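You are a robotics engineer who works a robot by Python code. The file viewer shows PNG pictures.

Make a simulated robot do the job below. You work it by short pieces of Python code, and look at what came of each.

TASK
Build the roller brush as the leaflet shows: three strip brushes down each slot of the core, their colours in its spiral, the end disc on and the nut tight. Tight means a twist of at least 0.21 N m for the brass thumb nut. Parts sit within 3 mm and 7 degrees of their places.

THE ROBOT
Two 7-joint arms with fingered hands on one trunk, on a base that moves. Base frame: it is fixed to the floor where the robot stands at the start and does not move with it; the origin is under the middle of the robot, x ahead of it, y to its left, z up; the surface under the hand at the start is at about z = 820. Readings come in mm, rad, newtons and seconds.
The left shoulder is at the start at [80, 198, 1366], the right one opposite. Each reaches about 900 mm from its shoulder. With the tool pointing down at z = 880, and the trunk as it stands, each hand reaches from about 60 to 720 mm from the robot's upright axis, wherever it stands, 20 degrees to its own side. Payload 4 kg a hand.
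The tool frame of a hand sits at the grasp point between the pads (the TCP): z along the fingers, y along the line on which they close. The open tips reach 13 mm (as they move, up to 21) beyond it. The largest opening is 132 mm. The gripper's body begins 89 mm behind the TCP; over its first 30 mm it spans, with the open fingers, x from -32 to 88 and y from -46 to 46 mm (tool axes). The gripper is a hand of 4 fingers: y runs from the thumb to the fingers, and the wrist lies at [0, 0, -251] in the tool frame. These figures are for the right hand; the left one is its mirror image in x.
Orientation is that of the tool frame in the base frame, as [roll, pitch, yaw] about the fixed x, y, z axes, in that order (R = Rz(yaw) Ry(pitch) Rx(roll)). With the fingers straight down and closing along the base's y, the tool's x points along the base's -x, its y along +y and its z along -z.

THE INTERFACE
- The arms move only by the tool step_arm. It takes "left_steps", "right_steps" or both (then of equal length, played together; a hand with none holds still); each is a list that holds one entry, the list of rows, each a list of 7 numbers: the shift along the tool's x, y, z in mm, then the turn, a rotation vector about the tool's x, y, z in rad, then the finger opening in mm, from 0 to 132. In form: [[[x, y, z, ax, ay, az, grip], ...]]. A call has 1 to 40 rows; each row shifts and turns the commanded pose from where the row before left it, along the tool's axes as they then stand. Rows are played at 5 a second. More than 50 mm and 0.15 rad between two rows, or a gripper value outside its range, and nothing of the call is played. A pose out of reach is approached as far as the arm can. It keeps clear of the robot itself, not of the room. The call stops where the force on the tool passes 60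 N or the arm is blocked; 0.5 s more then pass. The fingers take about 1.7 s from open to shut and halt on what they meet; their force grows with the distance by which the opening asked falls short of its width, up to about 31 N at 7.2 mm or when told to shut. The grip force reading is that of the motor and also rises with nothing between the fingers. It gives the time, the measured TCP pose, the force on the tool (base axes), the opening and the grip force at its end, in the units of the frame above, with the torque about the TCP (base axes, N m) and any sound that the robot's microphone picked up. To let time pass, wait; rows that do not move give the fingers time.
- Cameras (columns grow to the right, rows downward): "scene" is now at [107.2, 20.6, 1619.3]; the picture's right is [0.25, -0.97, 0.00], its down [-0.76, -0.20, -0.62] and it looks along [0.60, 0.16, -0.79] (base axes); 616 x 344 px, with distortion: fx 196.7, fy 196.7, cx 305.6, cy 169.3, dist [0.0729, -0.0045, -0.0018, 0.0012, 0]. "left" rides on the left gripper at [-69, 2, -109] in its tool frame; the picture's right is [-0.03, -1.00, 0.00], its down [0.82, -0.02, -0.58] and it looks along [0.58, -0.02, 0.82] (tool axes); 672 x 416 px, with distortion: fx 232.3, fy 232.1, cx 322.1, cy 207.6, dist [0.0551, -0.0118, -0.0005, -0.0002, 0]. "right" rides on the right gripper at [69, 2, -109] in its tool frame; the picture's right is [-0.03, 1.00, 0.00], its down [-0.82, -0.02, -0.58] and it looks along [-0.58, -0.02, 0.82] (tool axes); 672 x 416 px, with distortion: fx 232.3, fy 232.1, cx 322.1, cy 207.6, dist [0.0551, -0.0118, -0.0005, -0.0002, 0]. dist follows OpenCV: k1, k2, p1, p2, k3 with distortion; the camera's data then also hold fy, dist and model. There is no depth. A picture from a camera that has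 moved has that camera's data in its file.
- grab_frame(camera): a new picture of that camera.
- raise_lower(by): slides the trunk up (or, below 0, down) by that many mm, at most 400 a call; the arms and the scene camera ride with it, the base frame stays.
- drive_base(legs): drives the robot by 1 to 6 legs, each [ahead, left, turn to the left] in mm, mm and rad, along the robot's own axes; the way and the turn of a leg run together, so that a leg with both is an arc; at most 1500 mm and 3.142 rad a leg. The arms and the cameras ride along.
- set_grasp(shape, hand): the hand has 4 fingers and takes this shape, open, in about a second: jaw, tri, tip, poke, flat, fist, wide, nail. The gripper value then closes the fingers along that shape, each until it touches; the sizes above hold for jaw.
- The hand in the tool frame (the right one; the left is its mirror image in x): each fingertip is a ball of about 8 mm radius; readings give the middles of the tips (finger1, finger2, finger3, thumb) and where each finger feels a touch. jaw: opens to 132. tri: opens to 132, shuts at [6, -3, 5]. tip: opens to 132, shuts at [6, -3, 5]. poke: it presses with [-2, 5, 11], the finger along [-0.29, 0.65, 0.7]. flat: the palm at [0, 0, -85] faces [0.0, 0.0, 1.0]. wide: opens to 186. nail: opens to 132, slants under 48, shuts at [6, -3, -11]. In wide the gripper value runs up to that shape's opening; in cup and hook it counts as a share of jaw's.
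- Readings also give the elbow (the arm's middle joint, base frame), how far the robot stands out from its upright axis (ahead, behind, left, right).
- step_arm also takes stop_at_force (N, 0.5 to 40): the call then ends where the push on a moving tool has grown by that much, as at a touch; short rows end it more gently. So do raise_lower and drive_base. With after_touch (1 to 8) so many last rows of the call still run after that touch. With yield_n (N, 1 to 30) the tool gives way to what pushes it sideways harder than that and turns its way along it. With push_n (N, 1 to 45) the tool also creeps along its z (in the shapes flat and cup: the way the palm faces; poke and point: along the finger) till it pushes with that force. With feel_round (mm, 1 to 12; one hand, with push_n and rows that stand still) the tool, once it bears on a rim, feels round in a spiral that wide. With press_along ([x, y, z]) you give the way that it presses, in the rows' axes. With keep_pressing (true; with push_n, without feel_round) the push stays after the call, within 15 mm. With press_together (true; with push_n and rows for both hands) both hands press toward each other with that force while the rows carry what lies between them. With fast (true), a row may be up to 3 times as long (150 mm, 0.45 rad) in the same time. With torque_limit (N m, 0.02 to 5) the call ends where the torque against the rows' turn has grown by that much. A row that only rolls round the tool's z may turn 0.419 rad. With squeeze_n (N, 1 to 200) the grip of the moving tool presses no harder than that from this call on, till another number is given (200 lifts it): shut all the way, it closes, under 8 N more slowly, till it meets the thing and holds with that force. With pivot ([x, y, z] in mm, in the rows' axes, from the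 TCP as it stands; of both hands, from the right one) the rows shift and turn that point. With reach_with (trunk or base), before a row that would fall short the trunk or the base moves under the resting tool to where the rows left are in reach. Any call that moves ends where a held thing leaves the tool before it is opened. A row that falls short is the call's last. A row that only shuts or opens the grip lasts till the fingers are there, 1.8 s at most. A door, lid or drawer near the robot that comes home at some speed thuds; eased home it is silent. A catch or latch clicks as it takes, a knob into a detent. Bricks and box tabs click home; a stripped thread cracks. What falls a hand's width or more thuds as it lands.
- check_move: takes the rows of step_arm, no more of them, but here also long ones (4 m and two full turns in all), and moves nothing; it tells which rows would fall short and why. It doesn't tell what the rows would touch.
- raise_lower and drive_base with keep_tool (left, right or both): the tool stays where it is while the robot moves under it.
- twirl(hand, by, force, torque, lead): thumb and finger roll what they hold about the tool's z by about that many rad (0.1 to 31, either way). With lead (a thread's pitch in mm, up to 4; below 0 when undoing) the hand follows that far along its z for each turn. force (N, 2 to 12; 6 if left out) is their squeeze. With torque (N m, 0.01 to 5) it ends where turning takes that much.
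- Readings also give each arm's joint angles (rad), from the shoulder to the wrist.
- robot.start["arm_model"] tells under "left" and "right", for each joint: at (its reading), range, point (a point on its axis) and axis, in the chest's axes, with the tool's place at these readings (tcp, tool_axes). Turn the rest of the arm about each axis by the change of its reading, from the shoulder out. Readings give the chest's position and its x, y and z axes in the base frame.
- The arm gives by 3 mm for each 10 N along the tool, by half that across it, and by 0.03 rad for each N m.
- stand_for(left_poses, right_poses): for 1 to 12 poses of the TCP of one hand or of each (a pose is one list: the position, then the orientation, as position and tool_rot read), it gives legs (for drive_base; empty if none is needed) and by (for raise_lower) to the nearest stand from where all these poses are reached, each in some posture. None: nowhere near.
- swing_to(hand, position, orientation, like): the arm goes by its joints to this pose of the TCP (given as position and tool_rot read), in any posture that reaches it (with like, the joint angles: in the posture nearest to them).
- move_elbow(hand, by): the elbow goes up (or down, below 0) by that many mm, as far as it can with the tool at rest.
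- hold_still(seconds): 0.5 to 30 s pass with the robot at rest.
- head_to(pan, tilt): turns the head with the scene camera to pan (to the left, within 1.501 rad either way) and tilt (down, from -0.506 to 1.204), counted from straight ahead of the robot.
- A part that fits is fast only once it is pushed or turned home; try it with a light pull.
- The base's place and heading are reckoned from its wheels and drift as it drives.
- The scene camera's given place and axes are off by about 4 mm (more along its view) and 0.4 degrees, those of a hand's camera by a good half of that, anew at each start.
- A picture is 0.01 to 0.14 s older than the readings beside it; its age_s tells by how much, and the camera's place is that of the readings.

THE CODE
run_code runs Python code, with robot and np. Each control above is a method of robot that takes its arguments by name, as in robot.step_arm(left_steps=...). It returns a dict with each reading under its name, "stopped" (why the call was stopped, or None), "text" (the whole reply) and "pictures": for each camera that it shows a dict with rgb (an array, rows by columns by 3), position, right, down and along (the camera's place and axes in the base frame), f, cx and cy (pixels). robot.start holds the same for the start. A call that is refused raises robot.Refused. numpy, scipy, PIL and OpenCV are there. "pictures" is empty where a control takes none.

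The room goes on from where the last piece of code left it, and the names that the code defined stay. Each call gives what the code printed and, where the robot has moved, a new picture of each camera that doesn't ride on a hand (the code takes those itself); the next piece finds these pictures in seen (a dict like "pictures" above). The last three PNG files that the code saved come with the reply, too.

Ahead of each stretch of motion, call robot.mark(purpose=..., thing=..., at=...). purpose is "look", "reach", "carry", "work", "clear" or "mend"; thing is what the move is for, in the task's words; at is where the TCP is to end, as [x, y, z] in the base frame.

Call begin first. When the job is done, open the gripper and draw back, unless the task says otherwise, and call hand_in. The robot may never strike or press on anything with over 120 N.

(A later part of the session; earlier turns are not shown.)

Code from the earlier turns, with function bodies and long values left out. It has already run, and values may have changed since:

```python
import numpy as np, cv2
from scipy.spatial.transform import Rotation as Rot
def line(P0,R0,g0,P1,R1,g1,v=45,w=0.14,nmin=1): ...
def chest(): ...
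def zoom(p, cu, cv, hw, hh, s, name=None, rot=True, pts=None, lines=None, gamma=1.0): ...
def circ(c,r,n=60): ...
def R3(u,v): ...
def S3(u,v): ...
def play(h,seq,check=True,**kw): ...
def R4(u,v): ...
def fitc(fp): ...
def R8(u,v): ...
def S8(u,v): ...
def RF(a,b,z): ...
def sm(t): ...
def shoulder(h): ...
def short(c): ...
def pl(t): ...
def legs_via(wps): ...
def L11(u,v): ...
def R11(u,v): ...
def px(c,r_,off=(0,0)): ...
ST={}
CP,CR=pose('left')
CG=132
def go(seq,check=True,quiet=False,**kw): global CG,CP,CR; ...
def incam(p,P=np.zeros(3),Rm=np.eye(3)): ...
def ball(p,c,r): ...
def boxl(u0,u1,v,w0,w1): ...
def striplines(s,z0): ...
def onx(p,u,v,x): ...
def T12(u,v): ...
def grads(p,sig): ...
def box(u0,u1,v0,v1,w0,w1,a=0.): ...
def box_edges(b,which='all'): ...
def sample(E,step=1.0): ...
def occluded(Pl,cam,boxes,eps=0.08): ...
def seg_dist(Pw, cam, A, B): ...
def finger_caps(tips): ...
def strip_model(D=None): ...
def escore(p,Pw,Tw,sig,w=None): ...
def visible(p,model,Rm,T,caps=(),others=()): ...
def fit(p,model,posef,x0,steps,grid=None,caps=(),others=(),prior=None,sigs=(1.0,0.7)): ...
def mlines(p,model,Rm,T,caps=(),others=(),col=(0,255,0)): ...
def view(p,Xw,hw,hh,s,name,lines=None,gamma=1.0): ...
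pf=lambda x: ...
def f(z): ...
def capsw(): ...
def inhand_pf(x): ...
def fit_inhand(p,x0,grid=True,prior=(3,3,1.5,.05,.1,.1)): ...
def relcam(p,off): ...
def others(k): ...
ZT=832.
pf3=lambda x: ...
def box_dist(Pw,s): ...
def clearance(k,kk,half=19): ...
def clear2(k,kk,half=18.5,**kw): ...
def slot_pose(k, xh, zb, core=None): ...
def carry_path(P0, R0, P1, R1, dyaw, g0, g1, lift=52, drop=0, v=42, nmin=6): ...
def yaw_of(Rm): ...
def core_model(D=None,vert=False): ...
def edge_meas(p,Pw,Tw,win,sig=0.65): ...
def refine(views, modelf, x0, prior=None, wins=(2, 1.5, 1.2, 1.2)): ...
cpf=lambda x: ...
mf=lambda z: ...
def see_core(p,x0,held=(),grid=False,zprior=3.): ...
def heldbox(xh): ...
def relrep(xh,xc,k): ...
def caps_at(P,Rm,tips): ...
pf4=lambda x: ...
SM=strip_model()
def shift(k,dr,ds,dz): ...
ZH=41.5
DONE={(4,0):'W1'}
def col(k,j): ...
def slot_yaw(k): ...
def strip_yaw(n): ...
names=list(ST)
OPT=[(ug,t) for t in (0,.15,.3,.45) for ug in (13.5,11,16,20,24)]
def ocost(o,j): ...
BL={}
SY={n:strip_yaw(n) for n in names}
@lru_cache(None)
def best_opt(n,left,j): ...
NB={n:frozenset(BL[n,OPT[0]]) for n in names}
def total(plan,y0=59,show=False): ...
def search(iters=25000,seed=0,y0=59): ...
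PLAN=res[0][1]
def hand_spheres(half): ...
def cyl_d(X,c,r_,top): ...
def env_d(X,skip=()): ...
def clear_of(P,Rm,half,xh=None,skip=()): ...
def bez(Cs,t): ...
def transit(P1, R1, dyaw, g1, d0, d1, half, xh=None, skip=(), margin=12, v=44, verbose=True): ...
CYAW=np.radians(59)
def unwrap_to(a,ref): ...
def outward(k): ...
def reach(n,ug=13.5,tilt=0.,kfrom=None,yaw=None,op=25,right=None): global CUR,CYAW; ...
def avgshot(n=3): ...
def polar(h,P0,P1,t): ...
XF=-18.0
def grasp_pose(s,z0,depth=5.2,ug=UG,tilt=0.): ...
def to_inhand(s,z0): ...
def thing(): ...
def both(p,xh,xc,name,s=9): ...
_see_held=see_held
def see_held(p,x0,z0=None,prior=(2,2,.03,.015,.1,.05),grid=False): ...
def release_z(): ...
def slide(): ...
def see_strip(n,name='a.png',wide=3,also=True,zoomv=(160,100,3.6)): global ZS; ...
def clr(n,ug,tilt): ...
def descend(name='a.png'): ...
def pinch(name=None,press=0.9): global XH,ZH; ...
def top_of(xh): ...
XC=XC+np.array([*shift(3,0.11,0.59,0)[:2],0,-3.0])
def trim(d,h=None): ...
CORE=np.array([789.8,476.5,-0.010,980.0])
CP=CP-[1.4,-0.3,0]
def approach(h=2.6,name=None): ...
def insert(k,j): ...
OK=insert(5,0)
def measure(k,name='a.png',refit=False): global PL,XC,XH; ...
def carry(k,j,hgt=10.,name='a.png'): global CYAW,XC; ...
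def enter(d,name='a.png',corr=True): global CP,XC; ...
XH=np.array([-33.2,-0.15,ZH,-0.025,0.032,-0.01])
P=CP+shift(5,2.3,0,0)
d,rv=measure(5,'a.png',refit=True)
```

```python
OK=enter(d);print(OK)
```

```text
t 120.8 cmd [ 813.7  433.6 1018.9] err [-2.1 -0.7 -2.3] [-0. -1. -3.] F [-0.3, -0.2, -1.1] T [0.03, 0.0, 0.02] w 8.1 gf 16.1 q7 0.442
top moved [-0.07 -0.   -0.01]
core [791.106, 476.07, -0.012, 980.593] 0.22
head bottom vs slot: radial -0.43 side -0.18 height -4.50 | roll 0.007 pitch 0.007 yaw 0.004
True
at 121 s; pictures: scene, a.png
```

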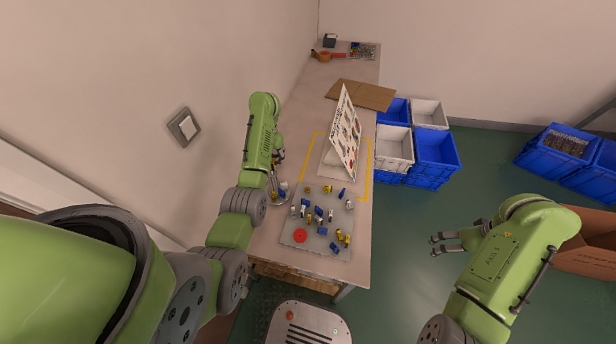

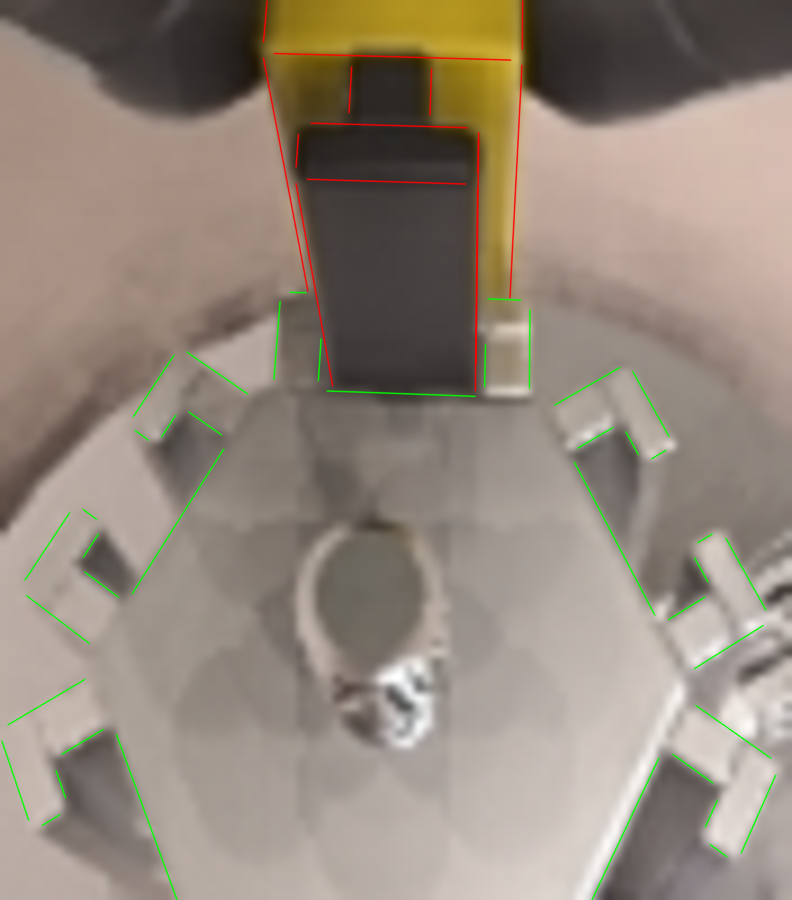

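```python
def slide():
    z1=release_z();d=CUR['d'];P0=CP+shift(CUR['k'],-0.7*np.clip(d[0],-.7,.7),-0.7*np.clip(d[1],-.7,.7),0);n=int(np.ceil((P0[2]-z1)/5))
    r=go([(P0+[0,0,(z1-P0[2])*i/n],CR,0) for i in range(1,n+1)],stop_at_force=7)
    assert r['stopped'] is None
    robot.mark(purpose='clear',thing=thing(),at=[float(CP[0]),float(CP[1]),float(CP[2]+40)])
    r=go([(CP,CR,21.5)],check=False,quiet=True);DONE[CUR['k'],CUR['j']]=CUR['n'];print('released',CUR['n'],r['left_gripper_width'],r['left_ft_force'])
slide()
def replan(y0,seeds=4):
    global BL,NB,SY,PLAN,names
    names=list(ST);BL={}
    for n in names:
        for o in OPT:
            BL[n,o]={m:min(clear2(n,m,half=18.3,depth=5,ug=o[0],tilt=o[1])) for m in names if m!=n and np.linalg.norm(ST[n][:2]-ST[m][:2])<110}
    NB={n:frozenset(BL[n,OPT[0]]) for n in names};SY={n:strip_yaw(n) for n in names};best_opt.cache_clear()
    res=sorted([search(seed=s,y0=y0) for s in range(seeds)]);print([round(r_[0]) for r_ in res]);PLAN=res[0][1];total(PLAN,y0,show=True)
OPT=[(ug,t) for t in (0,.15,.3,.45) for ug in (13.5,11,16,20,24,28,32,35)]
def ocost(o,j): return {0:0,.15:60,.3:200,.45:300}[o[1]]*[3,1.2,1][j]+{13.5:0,11:8,16:0,20:5,24:25,28:60,32:90,35:140}[o[0]]
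replan(119)
```

```text
t 125.2 cmd [814.  433.4 922. ] err [-0.8  0.8  0.3] [-0. -1. -3.] F [-0.9, 0.9, -0.5] T [0.01, 0.02, 0.0] w 7.8 gf 16.3 q7 0.721
released Y6 22.5 [0.0, 0.0, 0.1]
[2101, 2101, 2123, 2136]
W5 slot 1 layer 0 opt (11, 0) clear 1.3 yaw 119 -> 239
B6 slot 0 layer 0 opt (13.5, 0) clear 2.0 yaw 167 -> 179
W4 slot 0 layer 1 opt (16, 0.45) clear 1.6 yaw 174 -> 179
Y5 slot 1 layer 1 opt (13.5, 0) clear 9 yaw 218 -> 239
B3 slot 5 layer 1 opt (13.5, 0) clear 9 yaw 27 -> 119
W6 slot 3 layer 1 opt (13.5, 0) clear 9 yaw -35 -> -1
B5 slot 2 layer 1 opt (13.5, 0) clear 9 yaw -87 -> -61
Y1 slot 4 layer 1 opt (20, 0) clear 4.5 yaw -62 -> 59
W2 slot 2 layer 2 opt (11, 0) clear 1.6 yaw -50 -> -61
Y2 slot 0 layer 2 opt (13.5, 0.45) clear 3.6 yaw -41 -> 179
W3 slot 5 layer 2 opt (13.5, 0.45) clear 4.4 yaw 113 -> 119
Y3 slot 3 layer 2 opt (13.5, 0) clear 9 yaw 115 -> -1
B2 slot 4 layer 2 opt (13.5, 0) clear 9 yaw -5 -> 59
B1 slot 1 layer 2 opt (13.5, 0) clear 9 yaw 10 -> 239
at 127 s; pictures: scene
```

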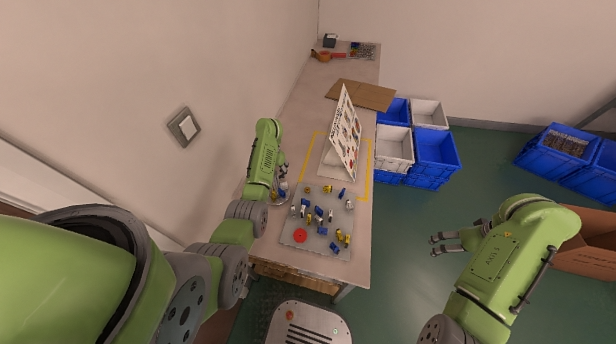

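```python
r=reach('W5',ug=12,kfrom=5,op=20)
see_strip('W5')
for ug in (10,11,12,13.5,16,20,32,35): print(ug,clr('W5',ug,0))
```

```text
path (100, 60, 60, 0.08, 0.95) rows 12 len 379 top 992.0
t 130.1 cmd [526.1 426.1 901.8] err [-1.8 -1.5 -2.6] [-1.  2.  1.] F [-0.2, -0.3, -0.7] T [0.02, 0.03, -0.01] w 21.4 gf 0.0 q7 1.15
W5 moved [-0.21 -1.39 -0.  ] z 832.2 score 5.5 rms 0.2
   W3 [ 1.62 -0.19  0.03] 4.5 144 True
   Y1 [ 1.75 -0.77 -0.04] 4.5 145 True
   W4 [ 0.24 -1.47  0.01] 5.5 187 True
   B3 [ 0.14 -1.07 -0.02] 5.0 101 True
   Y2 [-0.75 -2.16  0.02] 3.8 127 False
clear {'B2': [0.6, 8.2]}
10 {'B2': [1.6, 7.0], 'W4': [7.9, 35.5]}
11 {'B2': [1.1, 7.6]}
12 {'B2': [0.6, 8.2]}
13.5 {'B2': [-0.0, 9.2]}
16 {'B2': [-1.1, 10.9]}
20 {'B2': [-2.5, 13.8]}
32 {'B2': [-1.7, 22.9]}
35 {'B2': [0.1, 25.2]}
at 130 s; pictures: scene, a.png
```

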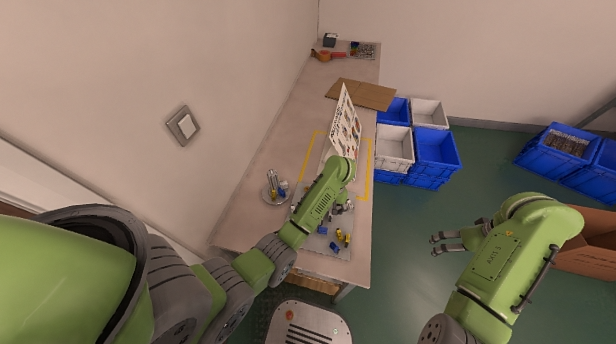

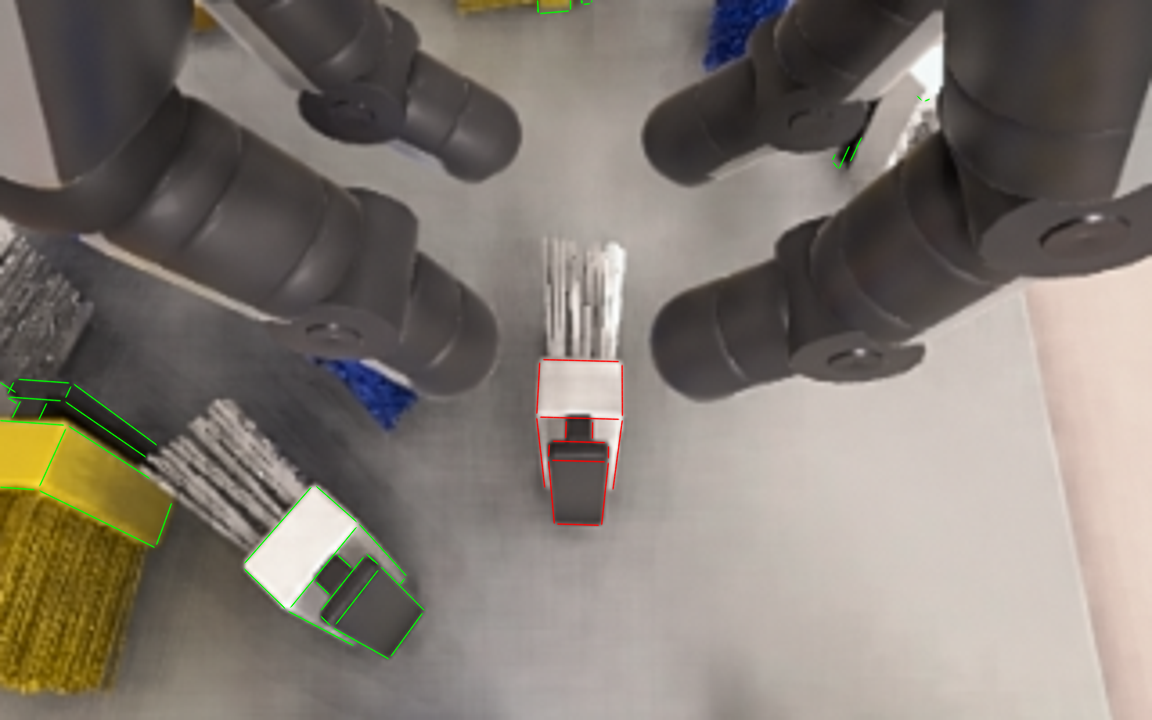

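```python
def descend(name='a.png',side=0.,depth=5.2):
    n=CUR['n'];Pg,Rg=grasp_pose(ST[n],ZT,depth=depth,ug=CUR['ug'],tilt=CUR['tilt']);CUR['depth']=depth
    if Rot.from_matrix(CR.T@Rg).magnitude()<0.015:
        Pg=Pg+Rg@[XF,0,5]-CR@[XF,0,5];Rg=CR
    Pg=Pg+Rg@[0,side,0]
    r=go([(Pg+[0,0,z_],Rg,CG) for z_ in (19,11,5,1.5,0)]);print(r.get('left_touch'))
    see_strip(n,name,wide=1,also=False,zoomv=(110,75,4.5))
def pinch(name=None,press=0.9):
    global XH,ZH
    n=CUR['n'];Pg,Rg=grasp_pose(ST[n],ZS,depth=CUR.get('depth',5.2),ug=CUR['ug'],tilt=CUR['tilt'])
    d=CR.T@(Pg+Rg@[XF,0,5]-CP-CR@[XF,0,5]);print('pinch offset',d.round(2));assert np.abs(d).max()<3.5
    pre=[];Pg=CP.copy()
    if abs(d[1])>0.8: Pg=CP+CR@np.array([0,d[1]*0.9,0]);pre=[(Pg,CR,CG-3.2)]
    r=go(pre+[(Pg,CR,0),(Pg-[0,0,press],CR,0)],check=False,squeeze_n=16);t=r.get('left_touch');print(t)
    x0=to_inhand(ST[n],ZS);x0[2]-=0.3;ZH=x0[2];p=avgshot()
    XH,sd,e,pt=see_held(p,x0,grid=True);print('expected',x0.round(3).tolist(),'held',XH.round(3).tolist(),round(e,2))
    if name: view(pt,XH[:3]+[6,0,-28],50,40,8,name,lines=mlines(pt,SM,*inhand_pf(XH),col=(255,0,0)))
    CUR['s']=ST.pop(n)
    assert t and t[0] and t[3] and 12<t[0][1]-t[3][1]<17 and np.abs(XH[3:]-x0[3:]).max()<0.09
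CUR['ug']=12
print((CR.T@np.array([*(ST['B2'][:2]-CP[:2]),0])).round())
descend('a.png',side=1.5,depth=4.8)
```

```text
[ 14. -66.   0.]
t 131.4 cmd [524.6 424.  876.2] err [ 0.  -1.1 -1.9] [-1.  2.  1.] F [-0.5, 0.4, 0.1] T [-0.02, -0.01, 0.05] w 21.4 gf 0.1 q7 1.241
None
W5 moved [-0.24  0.31  0.01] z 831.5 score 5.2 rms 0.27
clear {'B2': [0.9, 7.8]}
at 131 s; pictures: scene, a.png
```

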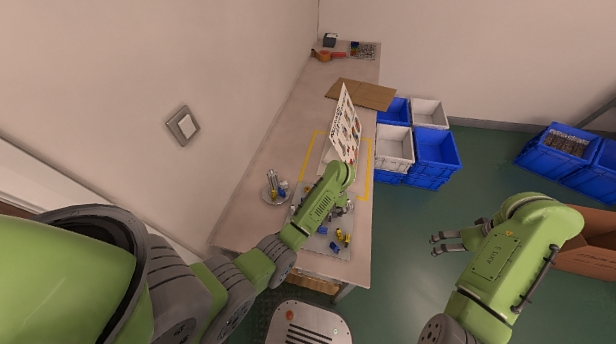

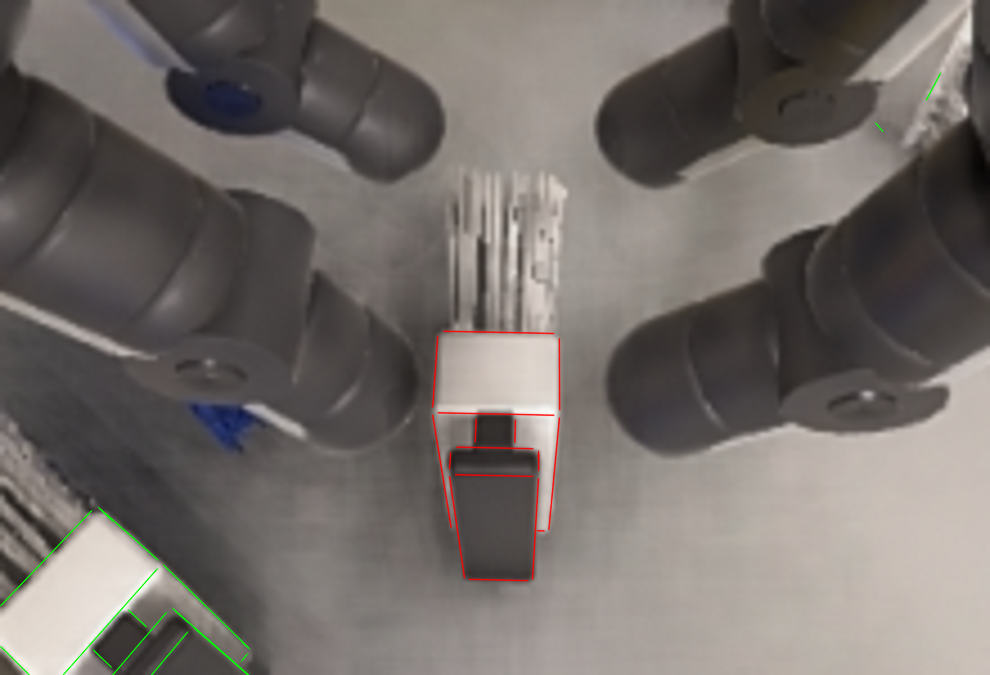

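```python
def insert(k,j):
    d,rv=carry(k,j,hgt=10,name='b.png');assert np.abs(d[:2]).max()<5 and 5<d[2]<15 and np.abs(rv).max()<.06
    return fine()
def fine():
    k=CUR['k'];d,rv=approach(3.0)
    assert np.abs(CUR['dt']).max()<.5 and np.abs(d[:2]).max()<2.5
    if abs(d[0])>0.7 or abs(d[1])>0.8:
        P=CP+shift(k,-d[0],-d[1],0);dz=max(0,d[2]-1.4)
        go([(P-[0,0,dz*f_],CR,0) for f_ in (.4,.8,1)],check=False);d,rv=measure(k,None)
    CUR['d']=d
    assert max(abs(d[0]),abs(d[1]))<0.9 and d[2]>0.4
    return enter(d)
pinch()
OK=insert(1,0);print(OK)
```

```text
pinch offset [-0.39 -1.51  0.53]
t 132.7 cmd [525.8 424.6 875.3] err [ 0.1 -0.9 -0.7] [-1.  2.  1.] F [0.4, -0.1, -0.6] T [0.02, 0.02, 0.04] w 9.5 gf 1.2 q7 1.237
[[-17.9, 6.3, 3.8], None, None, [-19.1, -7.7, 3.6]]
expected [-30.387, -0.435, 43.529, 0.0, 0.0, 0.001] held [-30.075, -0.314, 43.536, -0.001, -0.003, -0.007] 0.25
path (50, 60, 60, 0.08, 0.95) rows 18 len 375 top 1070.0
t 138.2 cmd [ 813.7  516.6 1033.5] err [-0.8  1.  -1.5] [-5.  0. -1.] F [-0.1, -0.3, -0.5] T [0.02, -0.01, 0.01] w 7.5 gf 16.5 q7 2.4
held [-31.024, 0.355, 43.533, -0.021, 0.039, 0.059] 0.31
core [789.976, 475.588, -0.011, 979.055] 0.3
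head bottom vs slot: radial -0.25 side -0.04 height 10.95 | roll -0.021 pitch 0.042 yaw 0.067
Traceback (most recent call last):
  File "code70", line 15, in <module>
    OK=insert(1,0);print(OK)
  File "code70", line 3, in insert
    d,rv=carry(k,j,hgt=10,name='b.png');assert np.abs(d[:2]).max()<5 and 5<d[2]<15 and np.abs(rv).max()<.06
                                               ^^^^^^^^^^^^^^^^^^^^^^^^^^^^^^^^^^^^^^^^^^^^^^^^^^^^^^^^^^^^
AssertionError
at 138 s; pictures: scene, b.png
```

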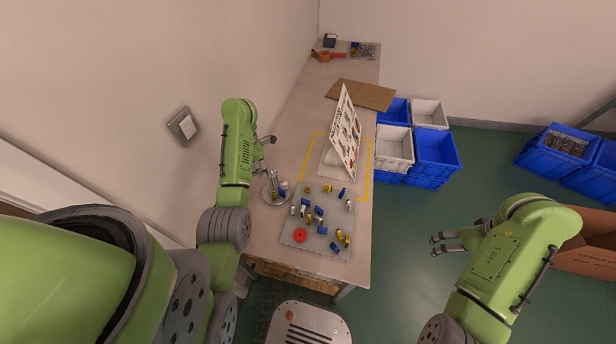

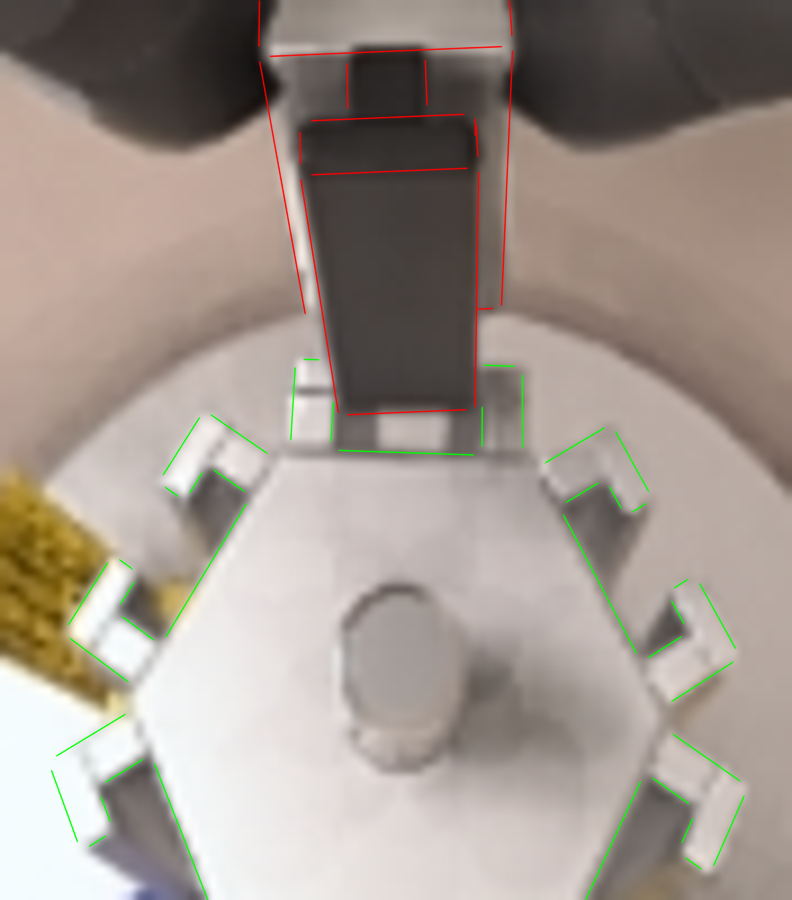

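```python
OK=fine();print(OK)
```

```text
t 139.9 cmd [ 815.3  513.7 1026.8] err [-0.2  1.1 -1.5] [-8.  1.  4.] F [-0.1, -0.8, 0.9] T [-0.04, -0.01, -0.01] w 7.6 gf 15.6 q7 2.351
top moved [-0.11  0.31 -0.02]
core [789.345, 476.257, -0.017, 978.347] 0.29
head bottom vs slot: radial -0.25 side -0.80 height 3.71 | roll -0.000 pitch 0.000 yaw 0.005
!! commanded pose uncertain: stopped in row 7 (left hand): the force on the tool changed by as much as was asked; the commanded pose now lies on the row's line, as far along as the tool got
t 141.8 cmd [ 815.3  513.7 1026.8] err [-0.5  1.4 -3.6] [-9.  2.  4.] F [-0.1, 0.5, 1.3] T [-0.02, 0.02, -0.02] w 7.1 gf 16.0 q7 2.354
["stopped in row 7 (left hand): the force on the tool changed by as much as was asked; the commanded pose now lies on the row's line, as far along as the tool got"]
top moved [-0.01  0.3  -0.01]
core [788.897, 476.53, -0.016, 981.157] 0.28
head bottom vs slot: radial -0.00 side -0.54 height 0.90 | roll -0.000 pitch 0.000 yaw 0.005
False
at 142 s; pictures: scene, a.png
```

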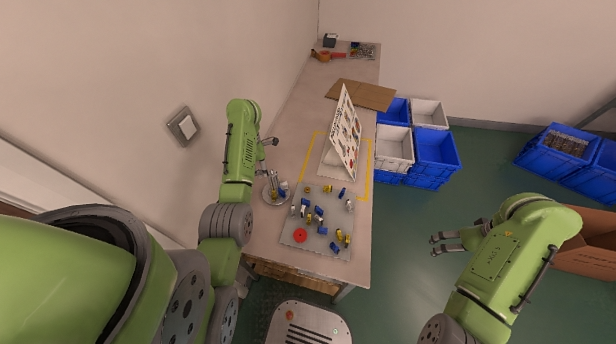

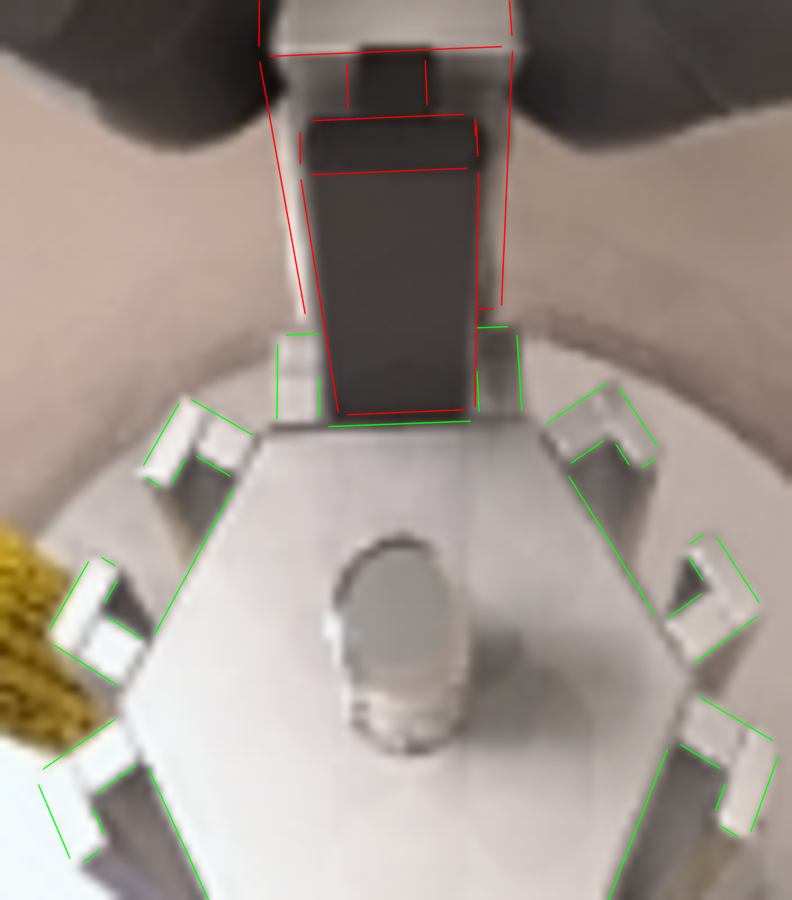

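```python
def ease(dr,ds,up=2.2):
    k=CUR['k'];robot.mark(purpose='mend',thing=thing(),at=[*map(float,CP[:2]),float(release_z())])
    P=CP+shift(k,dr,ds,0)
    go([(CP+[0,0,2],CR,0),(P+[0,0,up+1.8],CR,0),(P+[0,0,up+.8],CR,0),(P+[0,0,up],CR,0)],check=False)
    return measure(k,'a.png',refit=True)
d,rv=ease(0.7,0)
```

```text
t 142.8 cmd [ 815.1  515.  1026.1] err [-0.3  0.6 -1.5] [-7.  2.  4.] F [0.9, 0.0, 0.2] T [-0.02, -0.01, -0.01] w 7.1 gf 16.5 q7 2.384
held [-31.163, -0.281, 43.532, -0.001, 0.041, 0.043] 0.33
core [789.053, 476.51, -0.016, 979.667] 0.3
head bottom vs slot: radial 0.53 side 0.24 height 1.79 | roll 0.020 pitch 0.001 yaw -0.011
at 143 s; pictures: scene, a.png
```

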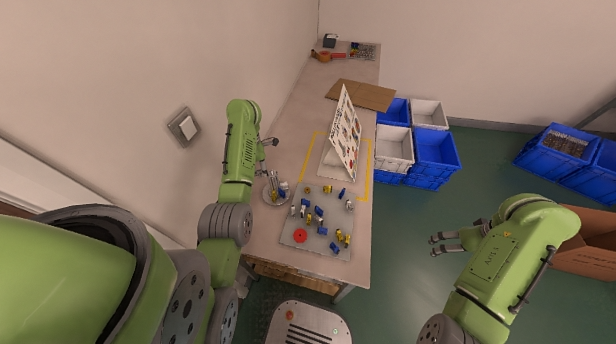

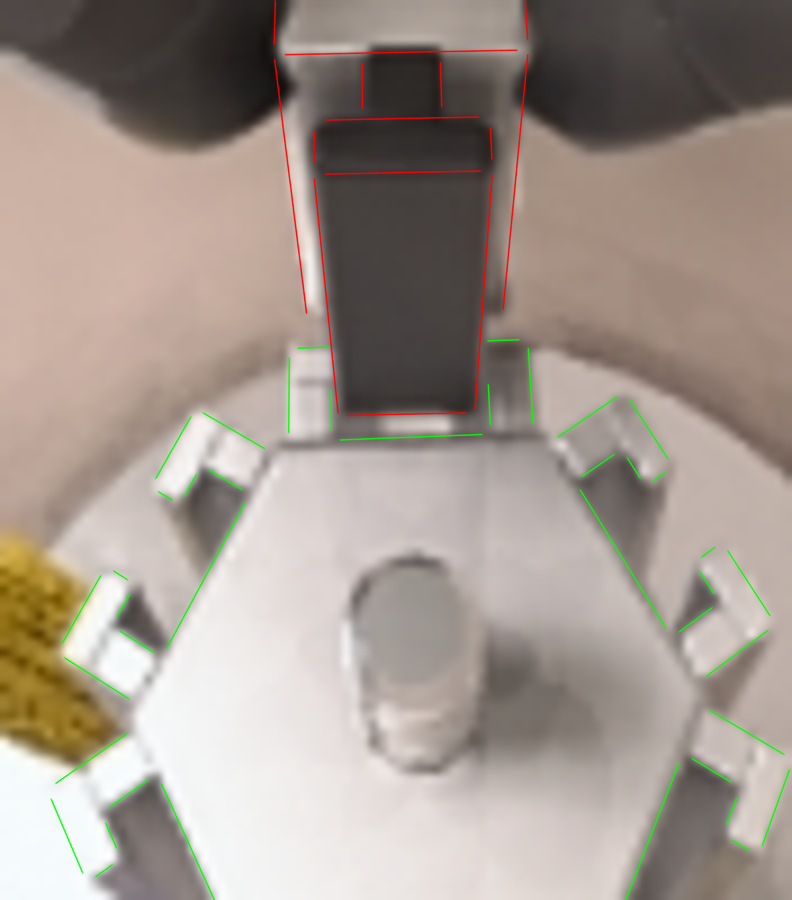

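```python
RH=16.62
OK=enter(d-[0.15,0,0]);print(OK)
```

```text
t 144.5 cmd [ 815.1  514.5 1019.6] err [-1.   0.5 -1.6] [-8.  1.  6.] F [0.1, -0.6, 0.1] T [0.01, -0.02, 0.01] w 7.1 gf 16.8 q7 2.4
top moved [-0.21  0.04 -0.03]
core [790.328, 476.576, -0.017, 978.885] 0.26
head bottom vs slot: radial -0.68 side 1.08 height -3.93 | roll 0.020 pitch 0.001 yaw -0.010
True
at 145 s; pictures: scene, a.png
```

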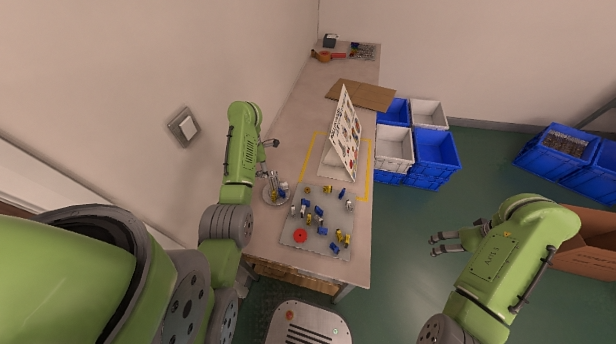

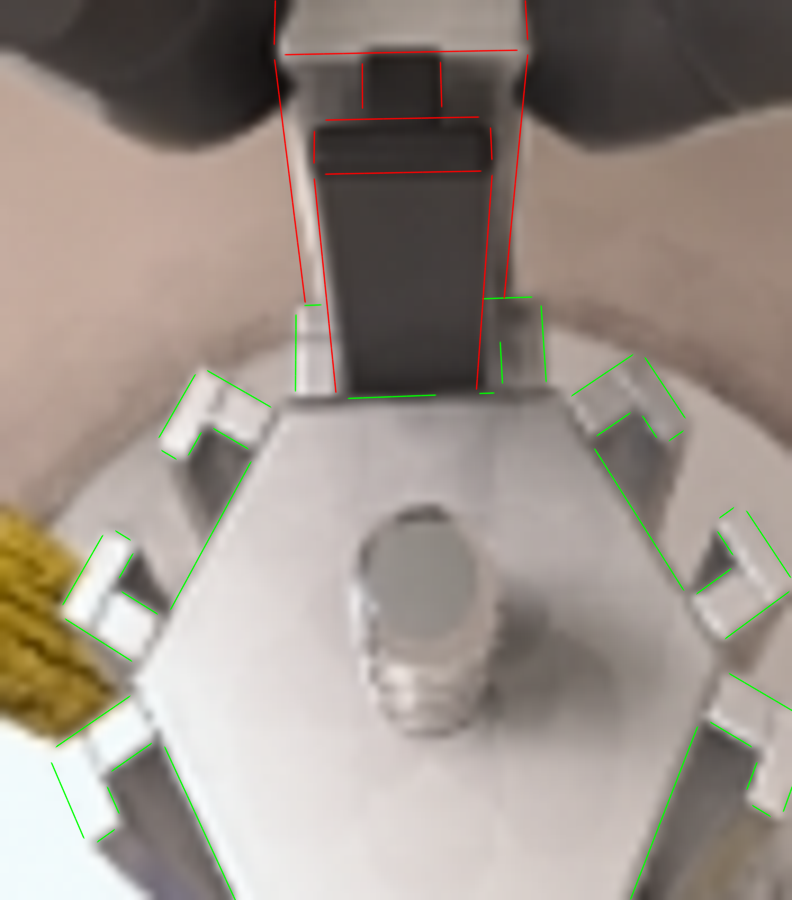

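```python
slide()
r=reach('B6',ug=13.5,kfrom=1,op=20.5)
see_strip('B6')
for ug in (11,12,13.5,16,20): print(ug,clr('B6',ug,0))
```

```text
t 148.9 cmd [815.8 514.7 922. ] err [-1.7 -0.8 -1. ] [-4.  1. -3.] F [-1.6, -0.6, 0.1] T [-0.03, 0.04, -0.02] w 7.1 gf 16.3 q7 2.616
released W5 20.5 [-0.8, 0.1, 0.5]
path (150, 25, 0, 0.08, 0.95) rows 14 len 449 top 980.0
t 153.9 cmd [450.  532.5 901.8] err [-1.4  2.9 -2.2] [2. 1. 5.] F [0.2, 0.1, -1.1] T [0.01, 0.02, -0.02] w 21.7 gf 0.1 q7 2.286
B6 moved [ 0.39 -1.8   0.02] z 831.9 score 3.9 rms 0.37
   W4 [ 0.06 -3.4  -0.03] 4.7 166 True
   B3 [-0.09 -4.46 -0.02] 4.8 163 True
   Y3 [ 0.39 -2.93 -0.03] 4.9 168 True
clear {'Y2': [1.5, 1.9], 'Y3': [4.0, 30.0]}
11 {'Y2': [3.4, 1.4], 'Y3': [2.9, 28.0]}
12 {'Y2': [2.6, 1.7], 'Y3': [3.4, 28.8]}
13.5 {'Y2': [1.5, 1.9], 'Y3': [4.0, 30.0]}
16 {'Y2': [-0.3, 2.3], 'Y3': [5.3, 32.0]}
20 {'Y2': [-2.5, 3.3], 'Y3': [7.7, 35.1]}
at 154 s; pictures: scene, a.png
```

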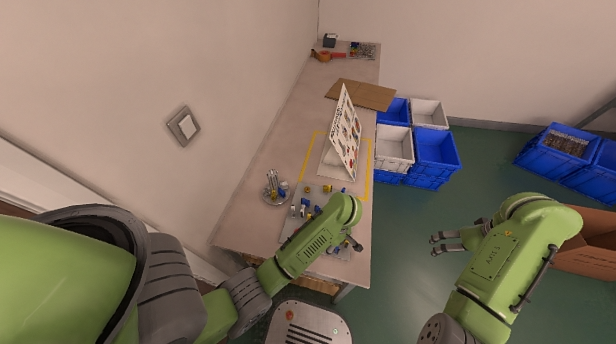

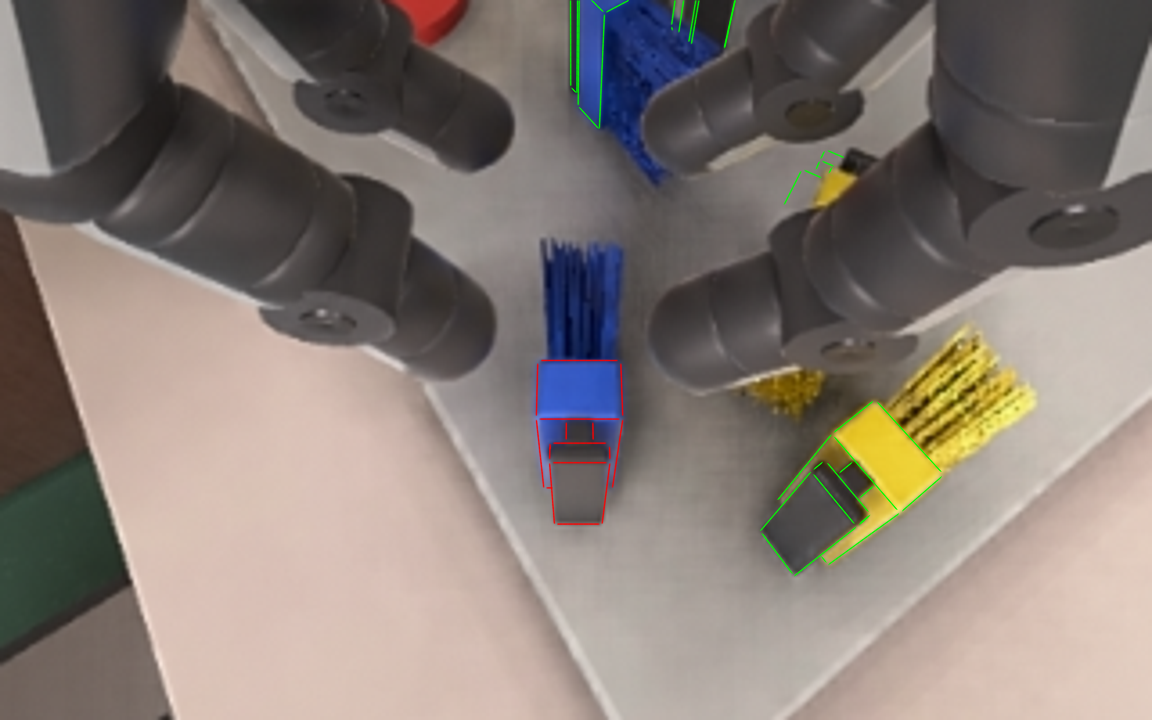

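```python
_see_strip=see_strip;MAPOFF=np.zeros(2)
def see_strip(n,name='a.png',**kw):
    global MAPOFF
    old={m:s.copy() for m,s in ST.items()};_see_strip(n,name,**kw)
    ch=[m for m in ST if np.abs(ST[m]-old[m]).max()>0];sh=np.median([ST[m][:2]-old[m][:2] for m in ch],axis=0)
    for m in ST:
        if m not in ch: ST[m]=ST[m]+[*sh,0]
    MAPOFF=MAPOFF+sh
    if kw.get('also',True): print('shift',sh.round(1),'clear',clr(n,CUR['ug'],CUR['tilt']))
_pinch=pinch
def pinch(name=None,press=0.9):
    global XH,ZH,MAPOFF
    n=CUR['n'];Pg,Rg=grasp_pose(ST[n],ZS,depth=CUR.get('depth',5.2),ug=CUR['ug'],tilt=CUR['tilt'])
    d=CR.T@(Pg+Rg@[XF,0,5]-CP-CR@[XF,0,5]);print('pinch offset',d.round(2));assert np.abs(d).max()<3.5
    pre=[];Pg=CP.copy()
    if abs(d[1])>0.8: Pg=CP+CR@np.array([0,d[1]*0.9,0]);pre=[(Pg,CR,CG-3.2)]
    r=go(pre+[(Pg,CR,0),(Pg-[0,0,press],CR,0),(Pg-[0,0,press],CR,0)],check=False,squeeze_n=16)
    if r['left_grip_force']<12: r=go([(CP,CR,0)]*2,check=False)
    t=r.get('left_touch');print(t)
    x0=to_inhand(ST[n],ZS);x0[2]-=0.3;ZH=x0[2];p=avgshot()
    XH,sd,e,pt=see_held(p,x0,grid=True);print('expected',x0.round(3).tolist(),'held',XH.round(3).tolist(),round(e,2))
    if name: view(pt,XH[:3]+[6,0,-28],50,40,8,name,lines=mlines(pt,SM,*inhand_pf(XH),col=(255,0,0)))
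    CUR['s']=ST.pop(n)
    for m in ST: ST[m]=ST[m]-[*MAPOFF,0]
    MAPOFF=np.zeros(2)
    assert t and t[0] and t[3] and 12<t[0][1]-t[3][1]<17 and np.abs(XH[3:]-x0[3:]).max()<0.09
sh=np.array([0.15,-3.1]);MAPOFF=sh.copy()
for m in ST:
    if m not in('B6','W4','B3','Y3'): ST[m]=ST[m]+[*sh,0]
print(clr('B6',13.5,0))
descend(None);pinch()
OK=insert(0,0);print(OK)
```

```text
{'Y2': [3.4, 2.8], 'Y3': [4.0, 30.0]}
t 155.3 cmd [450.6 531.5 875.8] err [-0.2  1.7 -1.5] [ 4.  1. -2.] F [-1.1, -0.9, 0.5] T [0.01, 0.01, 0.02] w 21.7 gf 0.0 q7 2.365
None
B6 moved [-0.53  1.34  0.02] z 832.0 score 3.9 rms 0.35
clear {'Y2': [3.9, 3.6], 'Y3': [4.4, 31.0]}
pinch offset [-0.78 -1.43 -0.02]
t 156.8 cmd [450.8 532.7 874.9] err [-0.6  1.6 -2.2] [ 4.  1. -2.] F [-0.1, -0.1, -0.4] T [-0.03, 0.01, -0.01] w 10.5 gf 4.3 q7 2.367
t 157.3 cmd [450.8 532.7 874.9] err [-0.5  1.6 -2.3] [ 4.  1. -2.] F [-0.1, 0.2, 0.0] T [-0.01, 0.01, 0.02] w 9.3 gf 15.8 q7 2.367
[[-17.7, 6.4, 4.3], None, None, [-17.6, -7.7, 3.3]]
expected [-32.284, -0.218, 42.576, 0.0, 0.0, 0.017] held [-32.521, -0.492, 42.577, -0.019, 0.023, 0.014] 0.37
path (50, 110, 0, 0.08, 0.95) rows 14 len 468 top 1083.0
t 162.2 cmd [ 837.9  474.3 1033.3] err [ 0.1  1.  -2.3] [-7.  1. -3.] F [1.0, -0.2, 0.6] T [0.02, 0.03, 0.01] w 9.3 gf 15.7 q7 1.494
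held [-32.747, -0.575, 42.583, -0.025, 0.033, -0.009] 0.4
core [790.516, 475.358, -0.008, 980.964] 0.3
head bottom vs slot: radial -0.95 side 1.19 height 9.03 | roll -0.005 pitch 0.010 yaw -0.025
t 163.7 cmd [ 838.5  473.6 1027.6] err [-0.9  0.1 -1.2] [-3. -0.  3.] F [-0.3, -0.1, -0.4] T [-0.01, 0.05, 0.01] w 9.3 gf 15.6 q7 1.532
top moved [-0.    0.04  0.  ]
core [790.413, 475.903, -0.012, 979.329] 0.34
head bottom vs slot: radial 0.11 side -0.48 height 4.64 | roll -0.000 pitch 0.000 yaw 0.004
t 165.8 cmd [ 838.4  474.1 1018.1] err [-1.5  1.5 -1.7] [-3. -0.  3.] F [1.4, 0.3, 0.2] T [-0.06, -0.03, -0.02] w 9.3 gf 15.6 q7 1.55
top moved [-0.17  0.15  0.01]
core [790.991, 475.201, -0.015, 979.66] 0.33
head bottom vs slot: radial -0.59 side 0.74 height -5.20 | roll -0.000 pitch 0.000 yaw 0.007
True
at 166 s; pictures: scene, b.png, a.png
```

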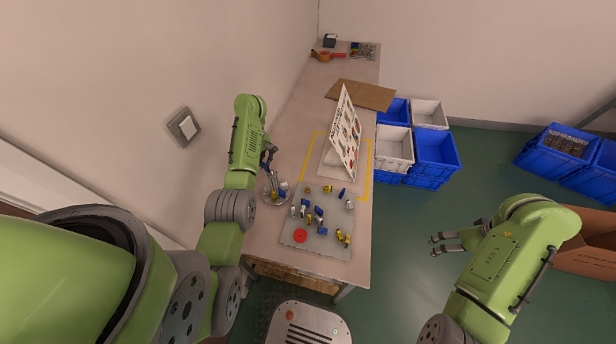

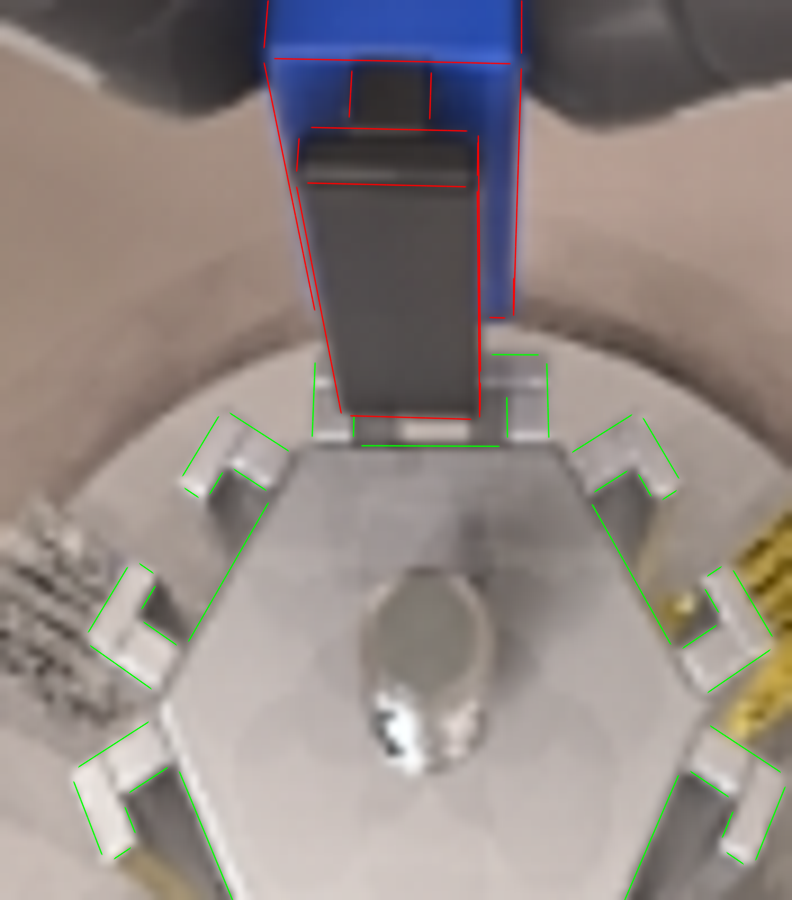

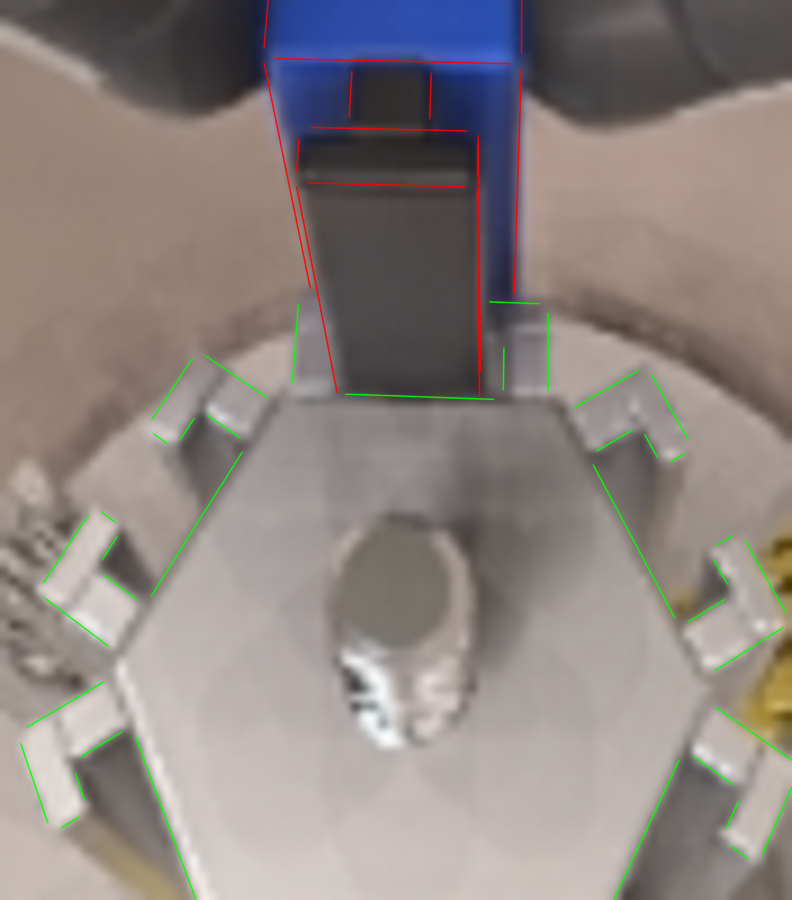

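```python
slide()
def ocost(o,j): return {0:0,.15:50,.3:150,.45:260}[o[1]]*[3,1.1,1][j]+{13.5:0,11:15,16:0,20:5,24:15,28:30,32:50,35:80}[o[0]]
replan(179)
for n in ('Y1','W4','B2','W3','B1','Y2','Y3','W2','B3'):
    print(n,[(o,clr(n,*o)) for o in [(13.5,0),(33,0),(13.5,.3)]])
```

```text
t 170.3 cmd [838.8 473.6 922. ] err [-2.5  0.7 -0.6] [-3. -0.  3.] F [0.2, -0.2, 0.9] T [-0.03, 0.0, -0.01] w 9.3 gf 16.3 q7 1.749
released B6 22.3 [-0.2, 0.2, 0.2]
[1820, 1820, 1820, 1820]
W4 slot 0 layer 1 opt (16, 0.45) clear 2.1 yaw 173 -> 179
Y5 slot 1 layer 1 opt (13.5, 0) clear 9 yaw 218 -> 239
W6 slot 3 layer 1 opt (13.5, 0) clear 9 yaw -35 -> -1
B5 slot 2 layer 1 opt (13.5, 0) clear 9 yaw -87 -> -61
Y2 slot 4 layer 1 opt (16, 0.45) clear 1.8 yaw -41 -> 59
B3 slot 5 layer 1 opt (13.5, 0) clear 9 yaw 24 -> 119
W3 slot 5 layer 2 opt (24, 0.3) clear -1.4 yaw 115 -> 119
Y3 slot 0 layer 2 opt (13.5, 0) clear 9 yaw 114 -> 179
W2 slot 2 layer 2 opt (13.5, 0) clear 9 yaw -50 -> -61
Y1 slot 3 layer 2 opt (13.5, 0) clear 9 yaw -64 -> -1
B2 slot 4 layer 2 opt (13.5, 0) clear 9 yaw -5 -> 59
B1 slot 1 layer 2 opt (13.5, 0) clear 9 yaw 10 -> 239
Y1 [((13.5, 0), {'W3': [-2.0, 31.8], 'W4': [-7.5, 16.5], 'B3': [30.1, 3.5]}), ((33, 0), {'W4': [4.8, 32.9], 'B3': [13.6, 5.3]}), ((13.5, 0.3), {'W3': [-3.9, 29.8], 'W4': [-7.8, 18.1]})]
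W4 [((13.5, 0), {'Y1': [15.1, -7.6], 'B2': [2.9, -7.5], 'B3': [5.2, 40.3]}), ((33, 0), {'W3': [41.5, 6.7], 'Y1': [1.7, -6.2], 'B2': [-7.5, -4.2]}), ((13.5, 0.3), {'Y1': [19.1, -1.5], 'B2': [4.2, -0.7], 'B3': [2.2, 37.4]})]
B2 [((13.5, 0), {'Y1': [2.2, 27.6], 'W4': [2.1, -7.5]}), ((33, 0), {'W4': [-7.5, -2.3]}), ((13.5, 0.3), {'Y1': [0.7, 26.9], 'W4': [3.2, 0.2]})]
W3 [((13.5, 0), {'W2': [-2.2, 13.6], 'B1': [27.0, -7.6], 'Y1': [-2.2, 31.5]}), ((33, 0), {'W2': [2.4, 31.5], 'B1': [7.8, -7.5]}), ((13.5, 0.3), {'W2': [-3.2, 15.6], 'B1': [28.2, -1.4], 'Y1': [-4.0, 29.6]})]
B1 [((13.5, 0), {'W3': [-6.9, 10.4], 'Y1': [34.6, 4.8]}), ((33, 0), {'W3': [-4.2, 27.5], 'Y1': [16.8, 3.3], 'B2': [28.9, -7.5]}), ((13.5, 0.3), {'W3': [-5.7, 12.4]})]
Y2 [((13.5, 0), {'B3': [5.9, 38.8], 'Y3': [2.3, -7.5]}), ((33, 0), {'Y3': [-7.5, -3.2]}), ((13.5, 0.3), {'B3': [2.3, 36.1], 'Y3': [4.0, -1.6]})]
Y3 [((13.5, 0), {'Y2': [-7.5, -1.7]}), ((33, 0), {'Y2': [-6.2, 10.2]}), ((13.5, 0.3), {'Y2': [-6.5, 5.3]})]
W2 [((13.5, 0), {'W3': [-0.9, 5.5]}), ((33, 0), {'W3': [-2.6, 22.1]}), ((13.5, 0.3), {'W3': [-0.8, 8.4]})]
B3 [((13.5, 0), {'W4': [-4.8, 23.0]}), ((33, 0), {'W4': [7.5, 41.7], 'Y2': [33.4, -3.8]}), ((13.5, 0.3), {'W4': [-4.1, 22.4]})]
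at 172 s; pictures: scene
```

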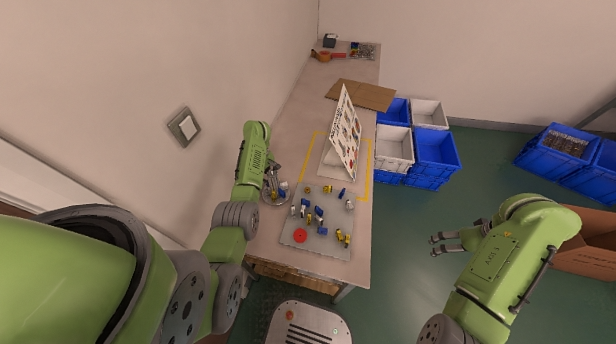

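```python
r=reach('W4',ug=15,tilt=.45,kfrom=0,op=20.5)
see_strip('W4')
for o in [(13.5,.45),(15,.45),(17,.45),(15,.4),(15,.5)]: print(o,clr('W4',*o))
```

```text
path (150, 110, 60, 0.35, 0.92) rows 14 len 452 top 1032.0
t 175.4 cmd [558.1 478.8 909.1] err [-1.9  2.  -2.5] [-3. -1. -3.] F [-0.3, 0.4, 0.4] T [0.02, -0.01, -0.05] w 21.5 gf 0.0 q7 2.306
W4 moved [ 0.51 -1.81  0.02] z 832.0 score 5.6 rms 0.25
   Y1 [-0.28 -2.24  0.01] 5.2 142 True
   B3 [ 0.53 -1.05  0.05] 5.0 133 True
clear {'Y1': [18.8, 3.4], 'B2': [1.3, 3.7], 'B3': [1.0, 36.4]}
shift [ 0.5 -1.8] clear {'Y1': [18.8, 3.4], 'B2': [2.7, 4.3], 'B3': [1.0, 36.4]}
(13.5, 0.45) {'Y1': [20.2, 3.5], 'B2': [4.0, 4.3], 'B3': [0.2, 35.2]}
(15, 0.45) {'Y1': [18.8, 3.4], 'B2': [2.7, 4.3], 'B3': [1.0, 36.4]}
(17, 0.45) {'Y1': [17.0, 3.4], 'B2': [1.0, 4.3], 'B3': [2.2, 38.1]}
(15, 0.4) {'Y1': [18.4, 1.8], 'B2': [2.7, 2.8], 'B3': [1.8, 37.0]}
(15, 0.5) {'Y1': [19.1, 5.0], 'B2': [2.7, 5.8], 'B3': [0.3, 35.8]}
at 175 s; pictures: scene, a.png
```

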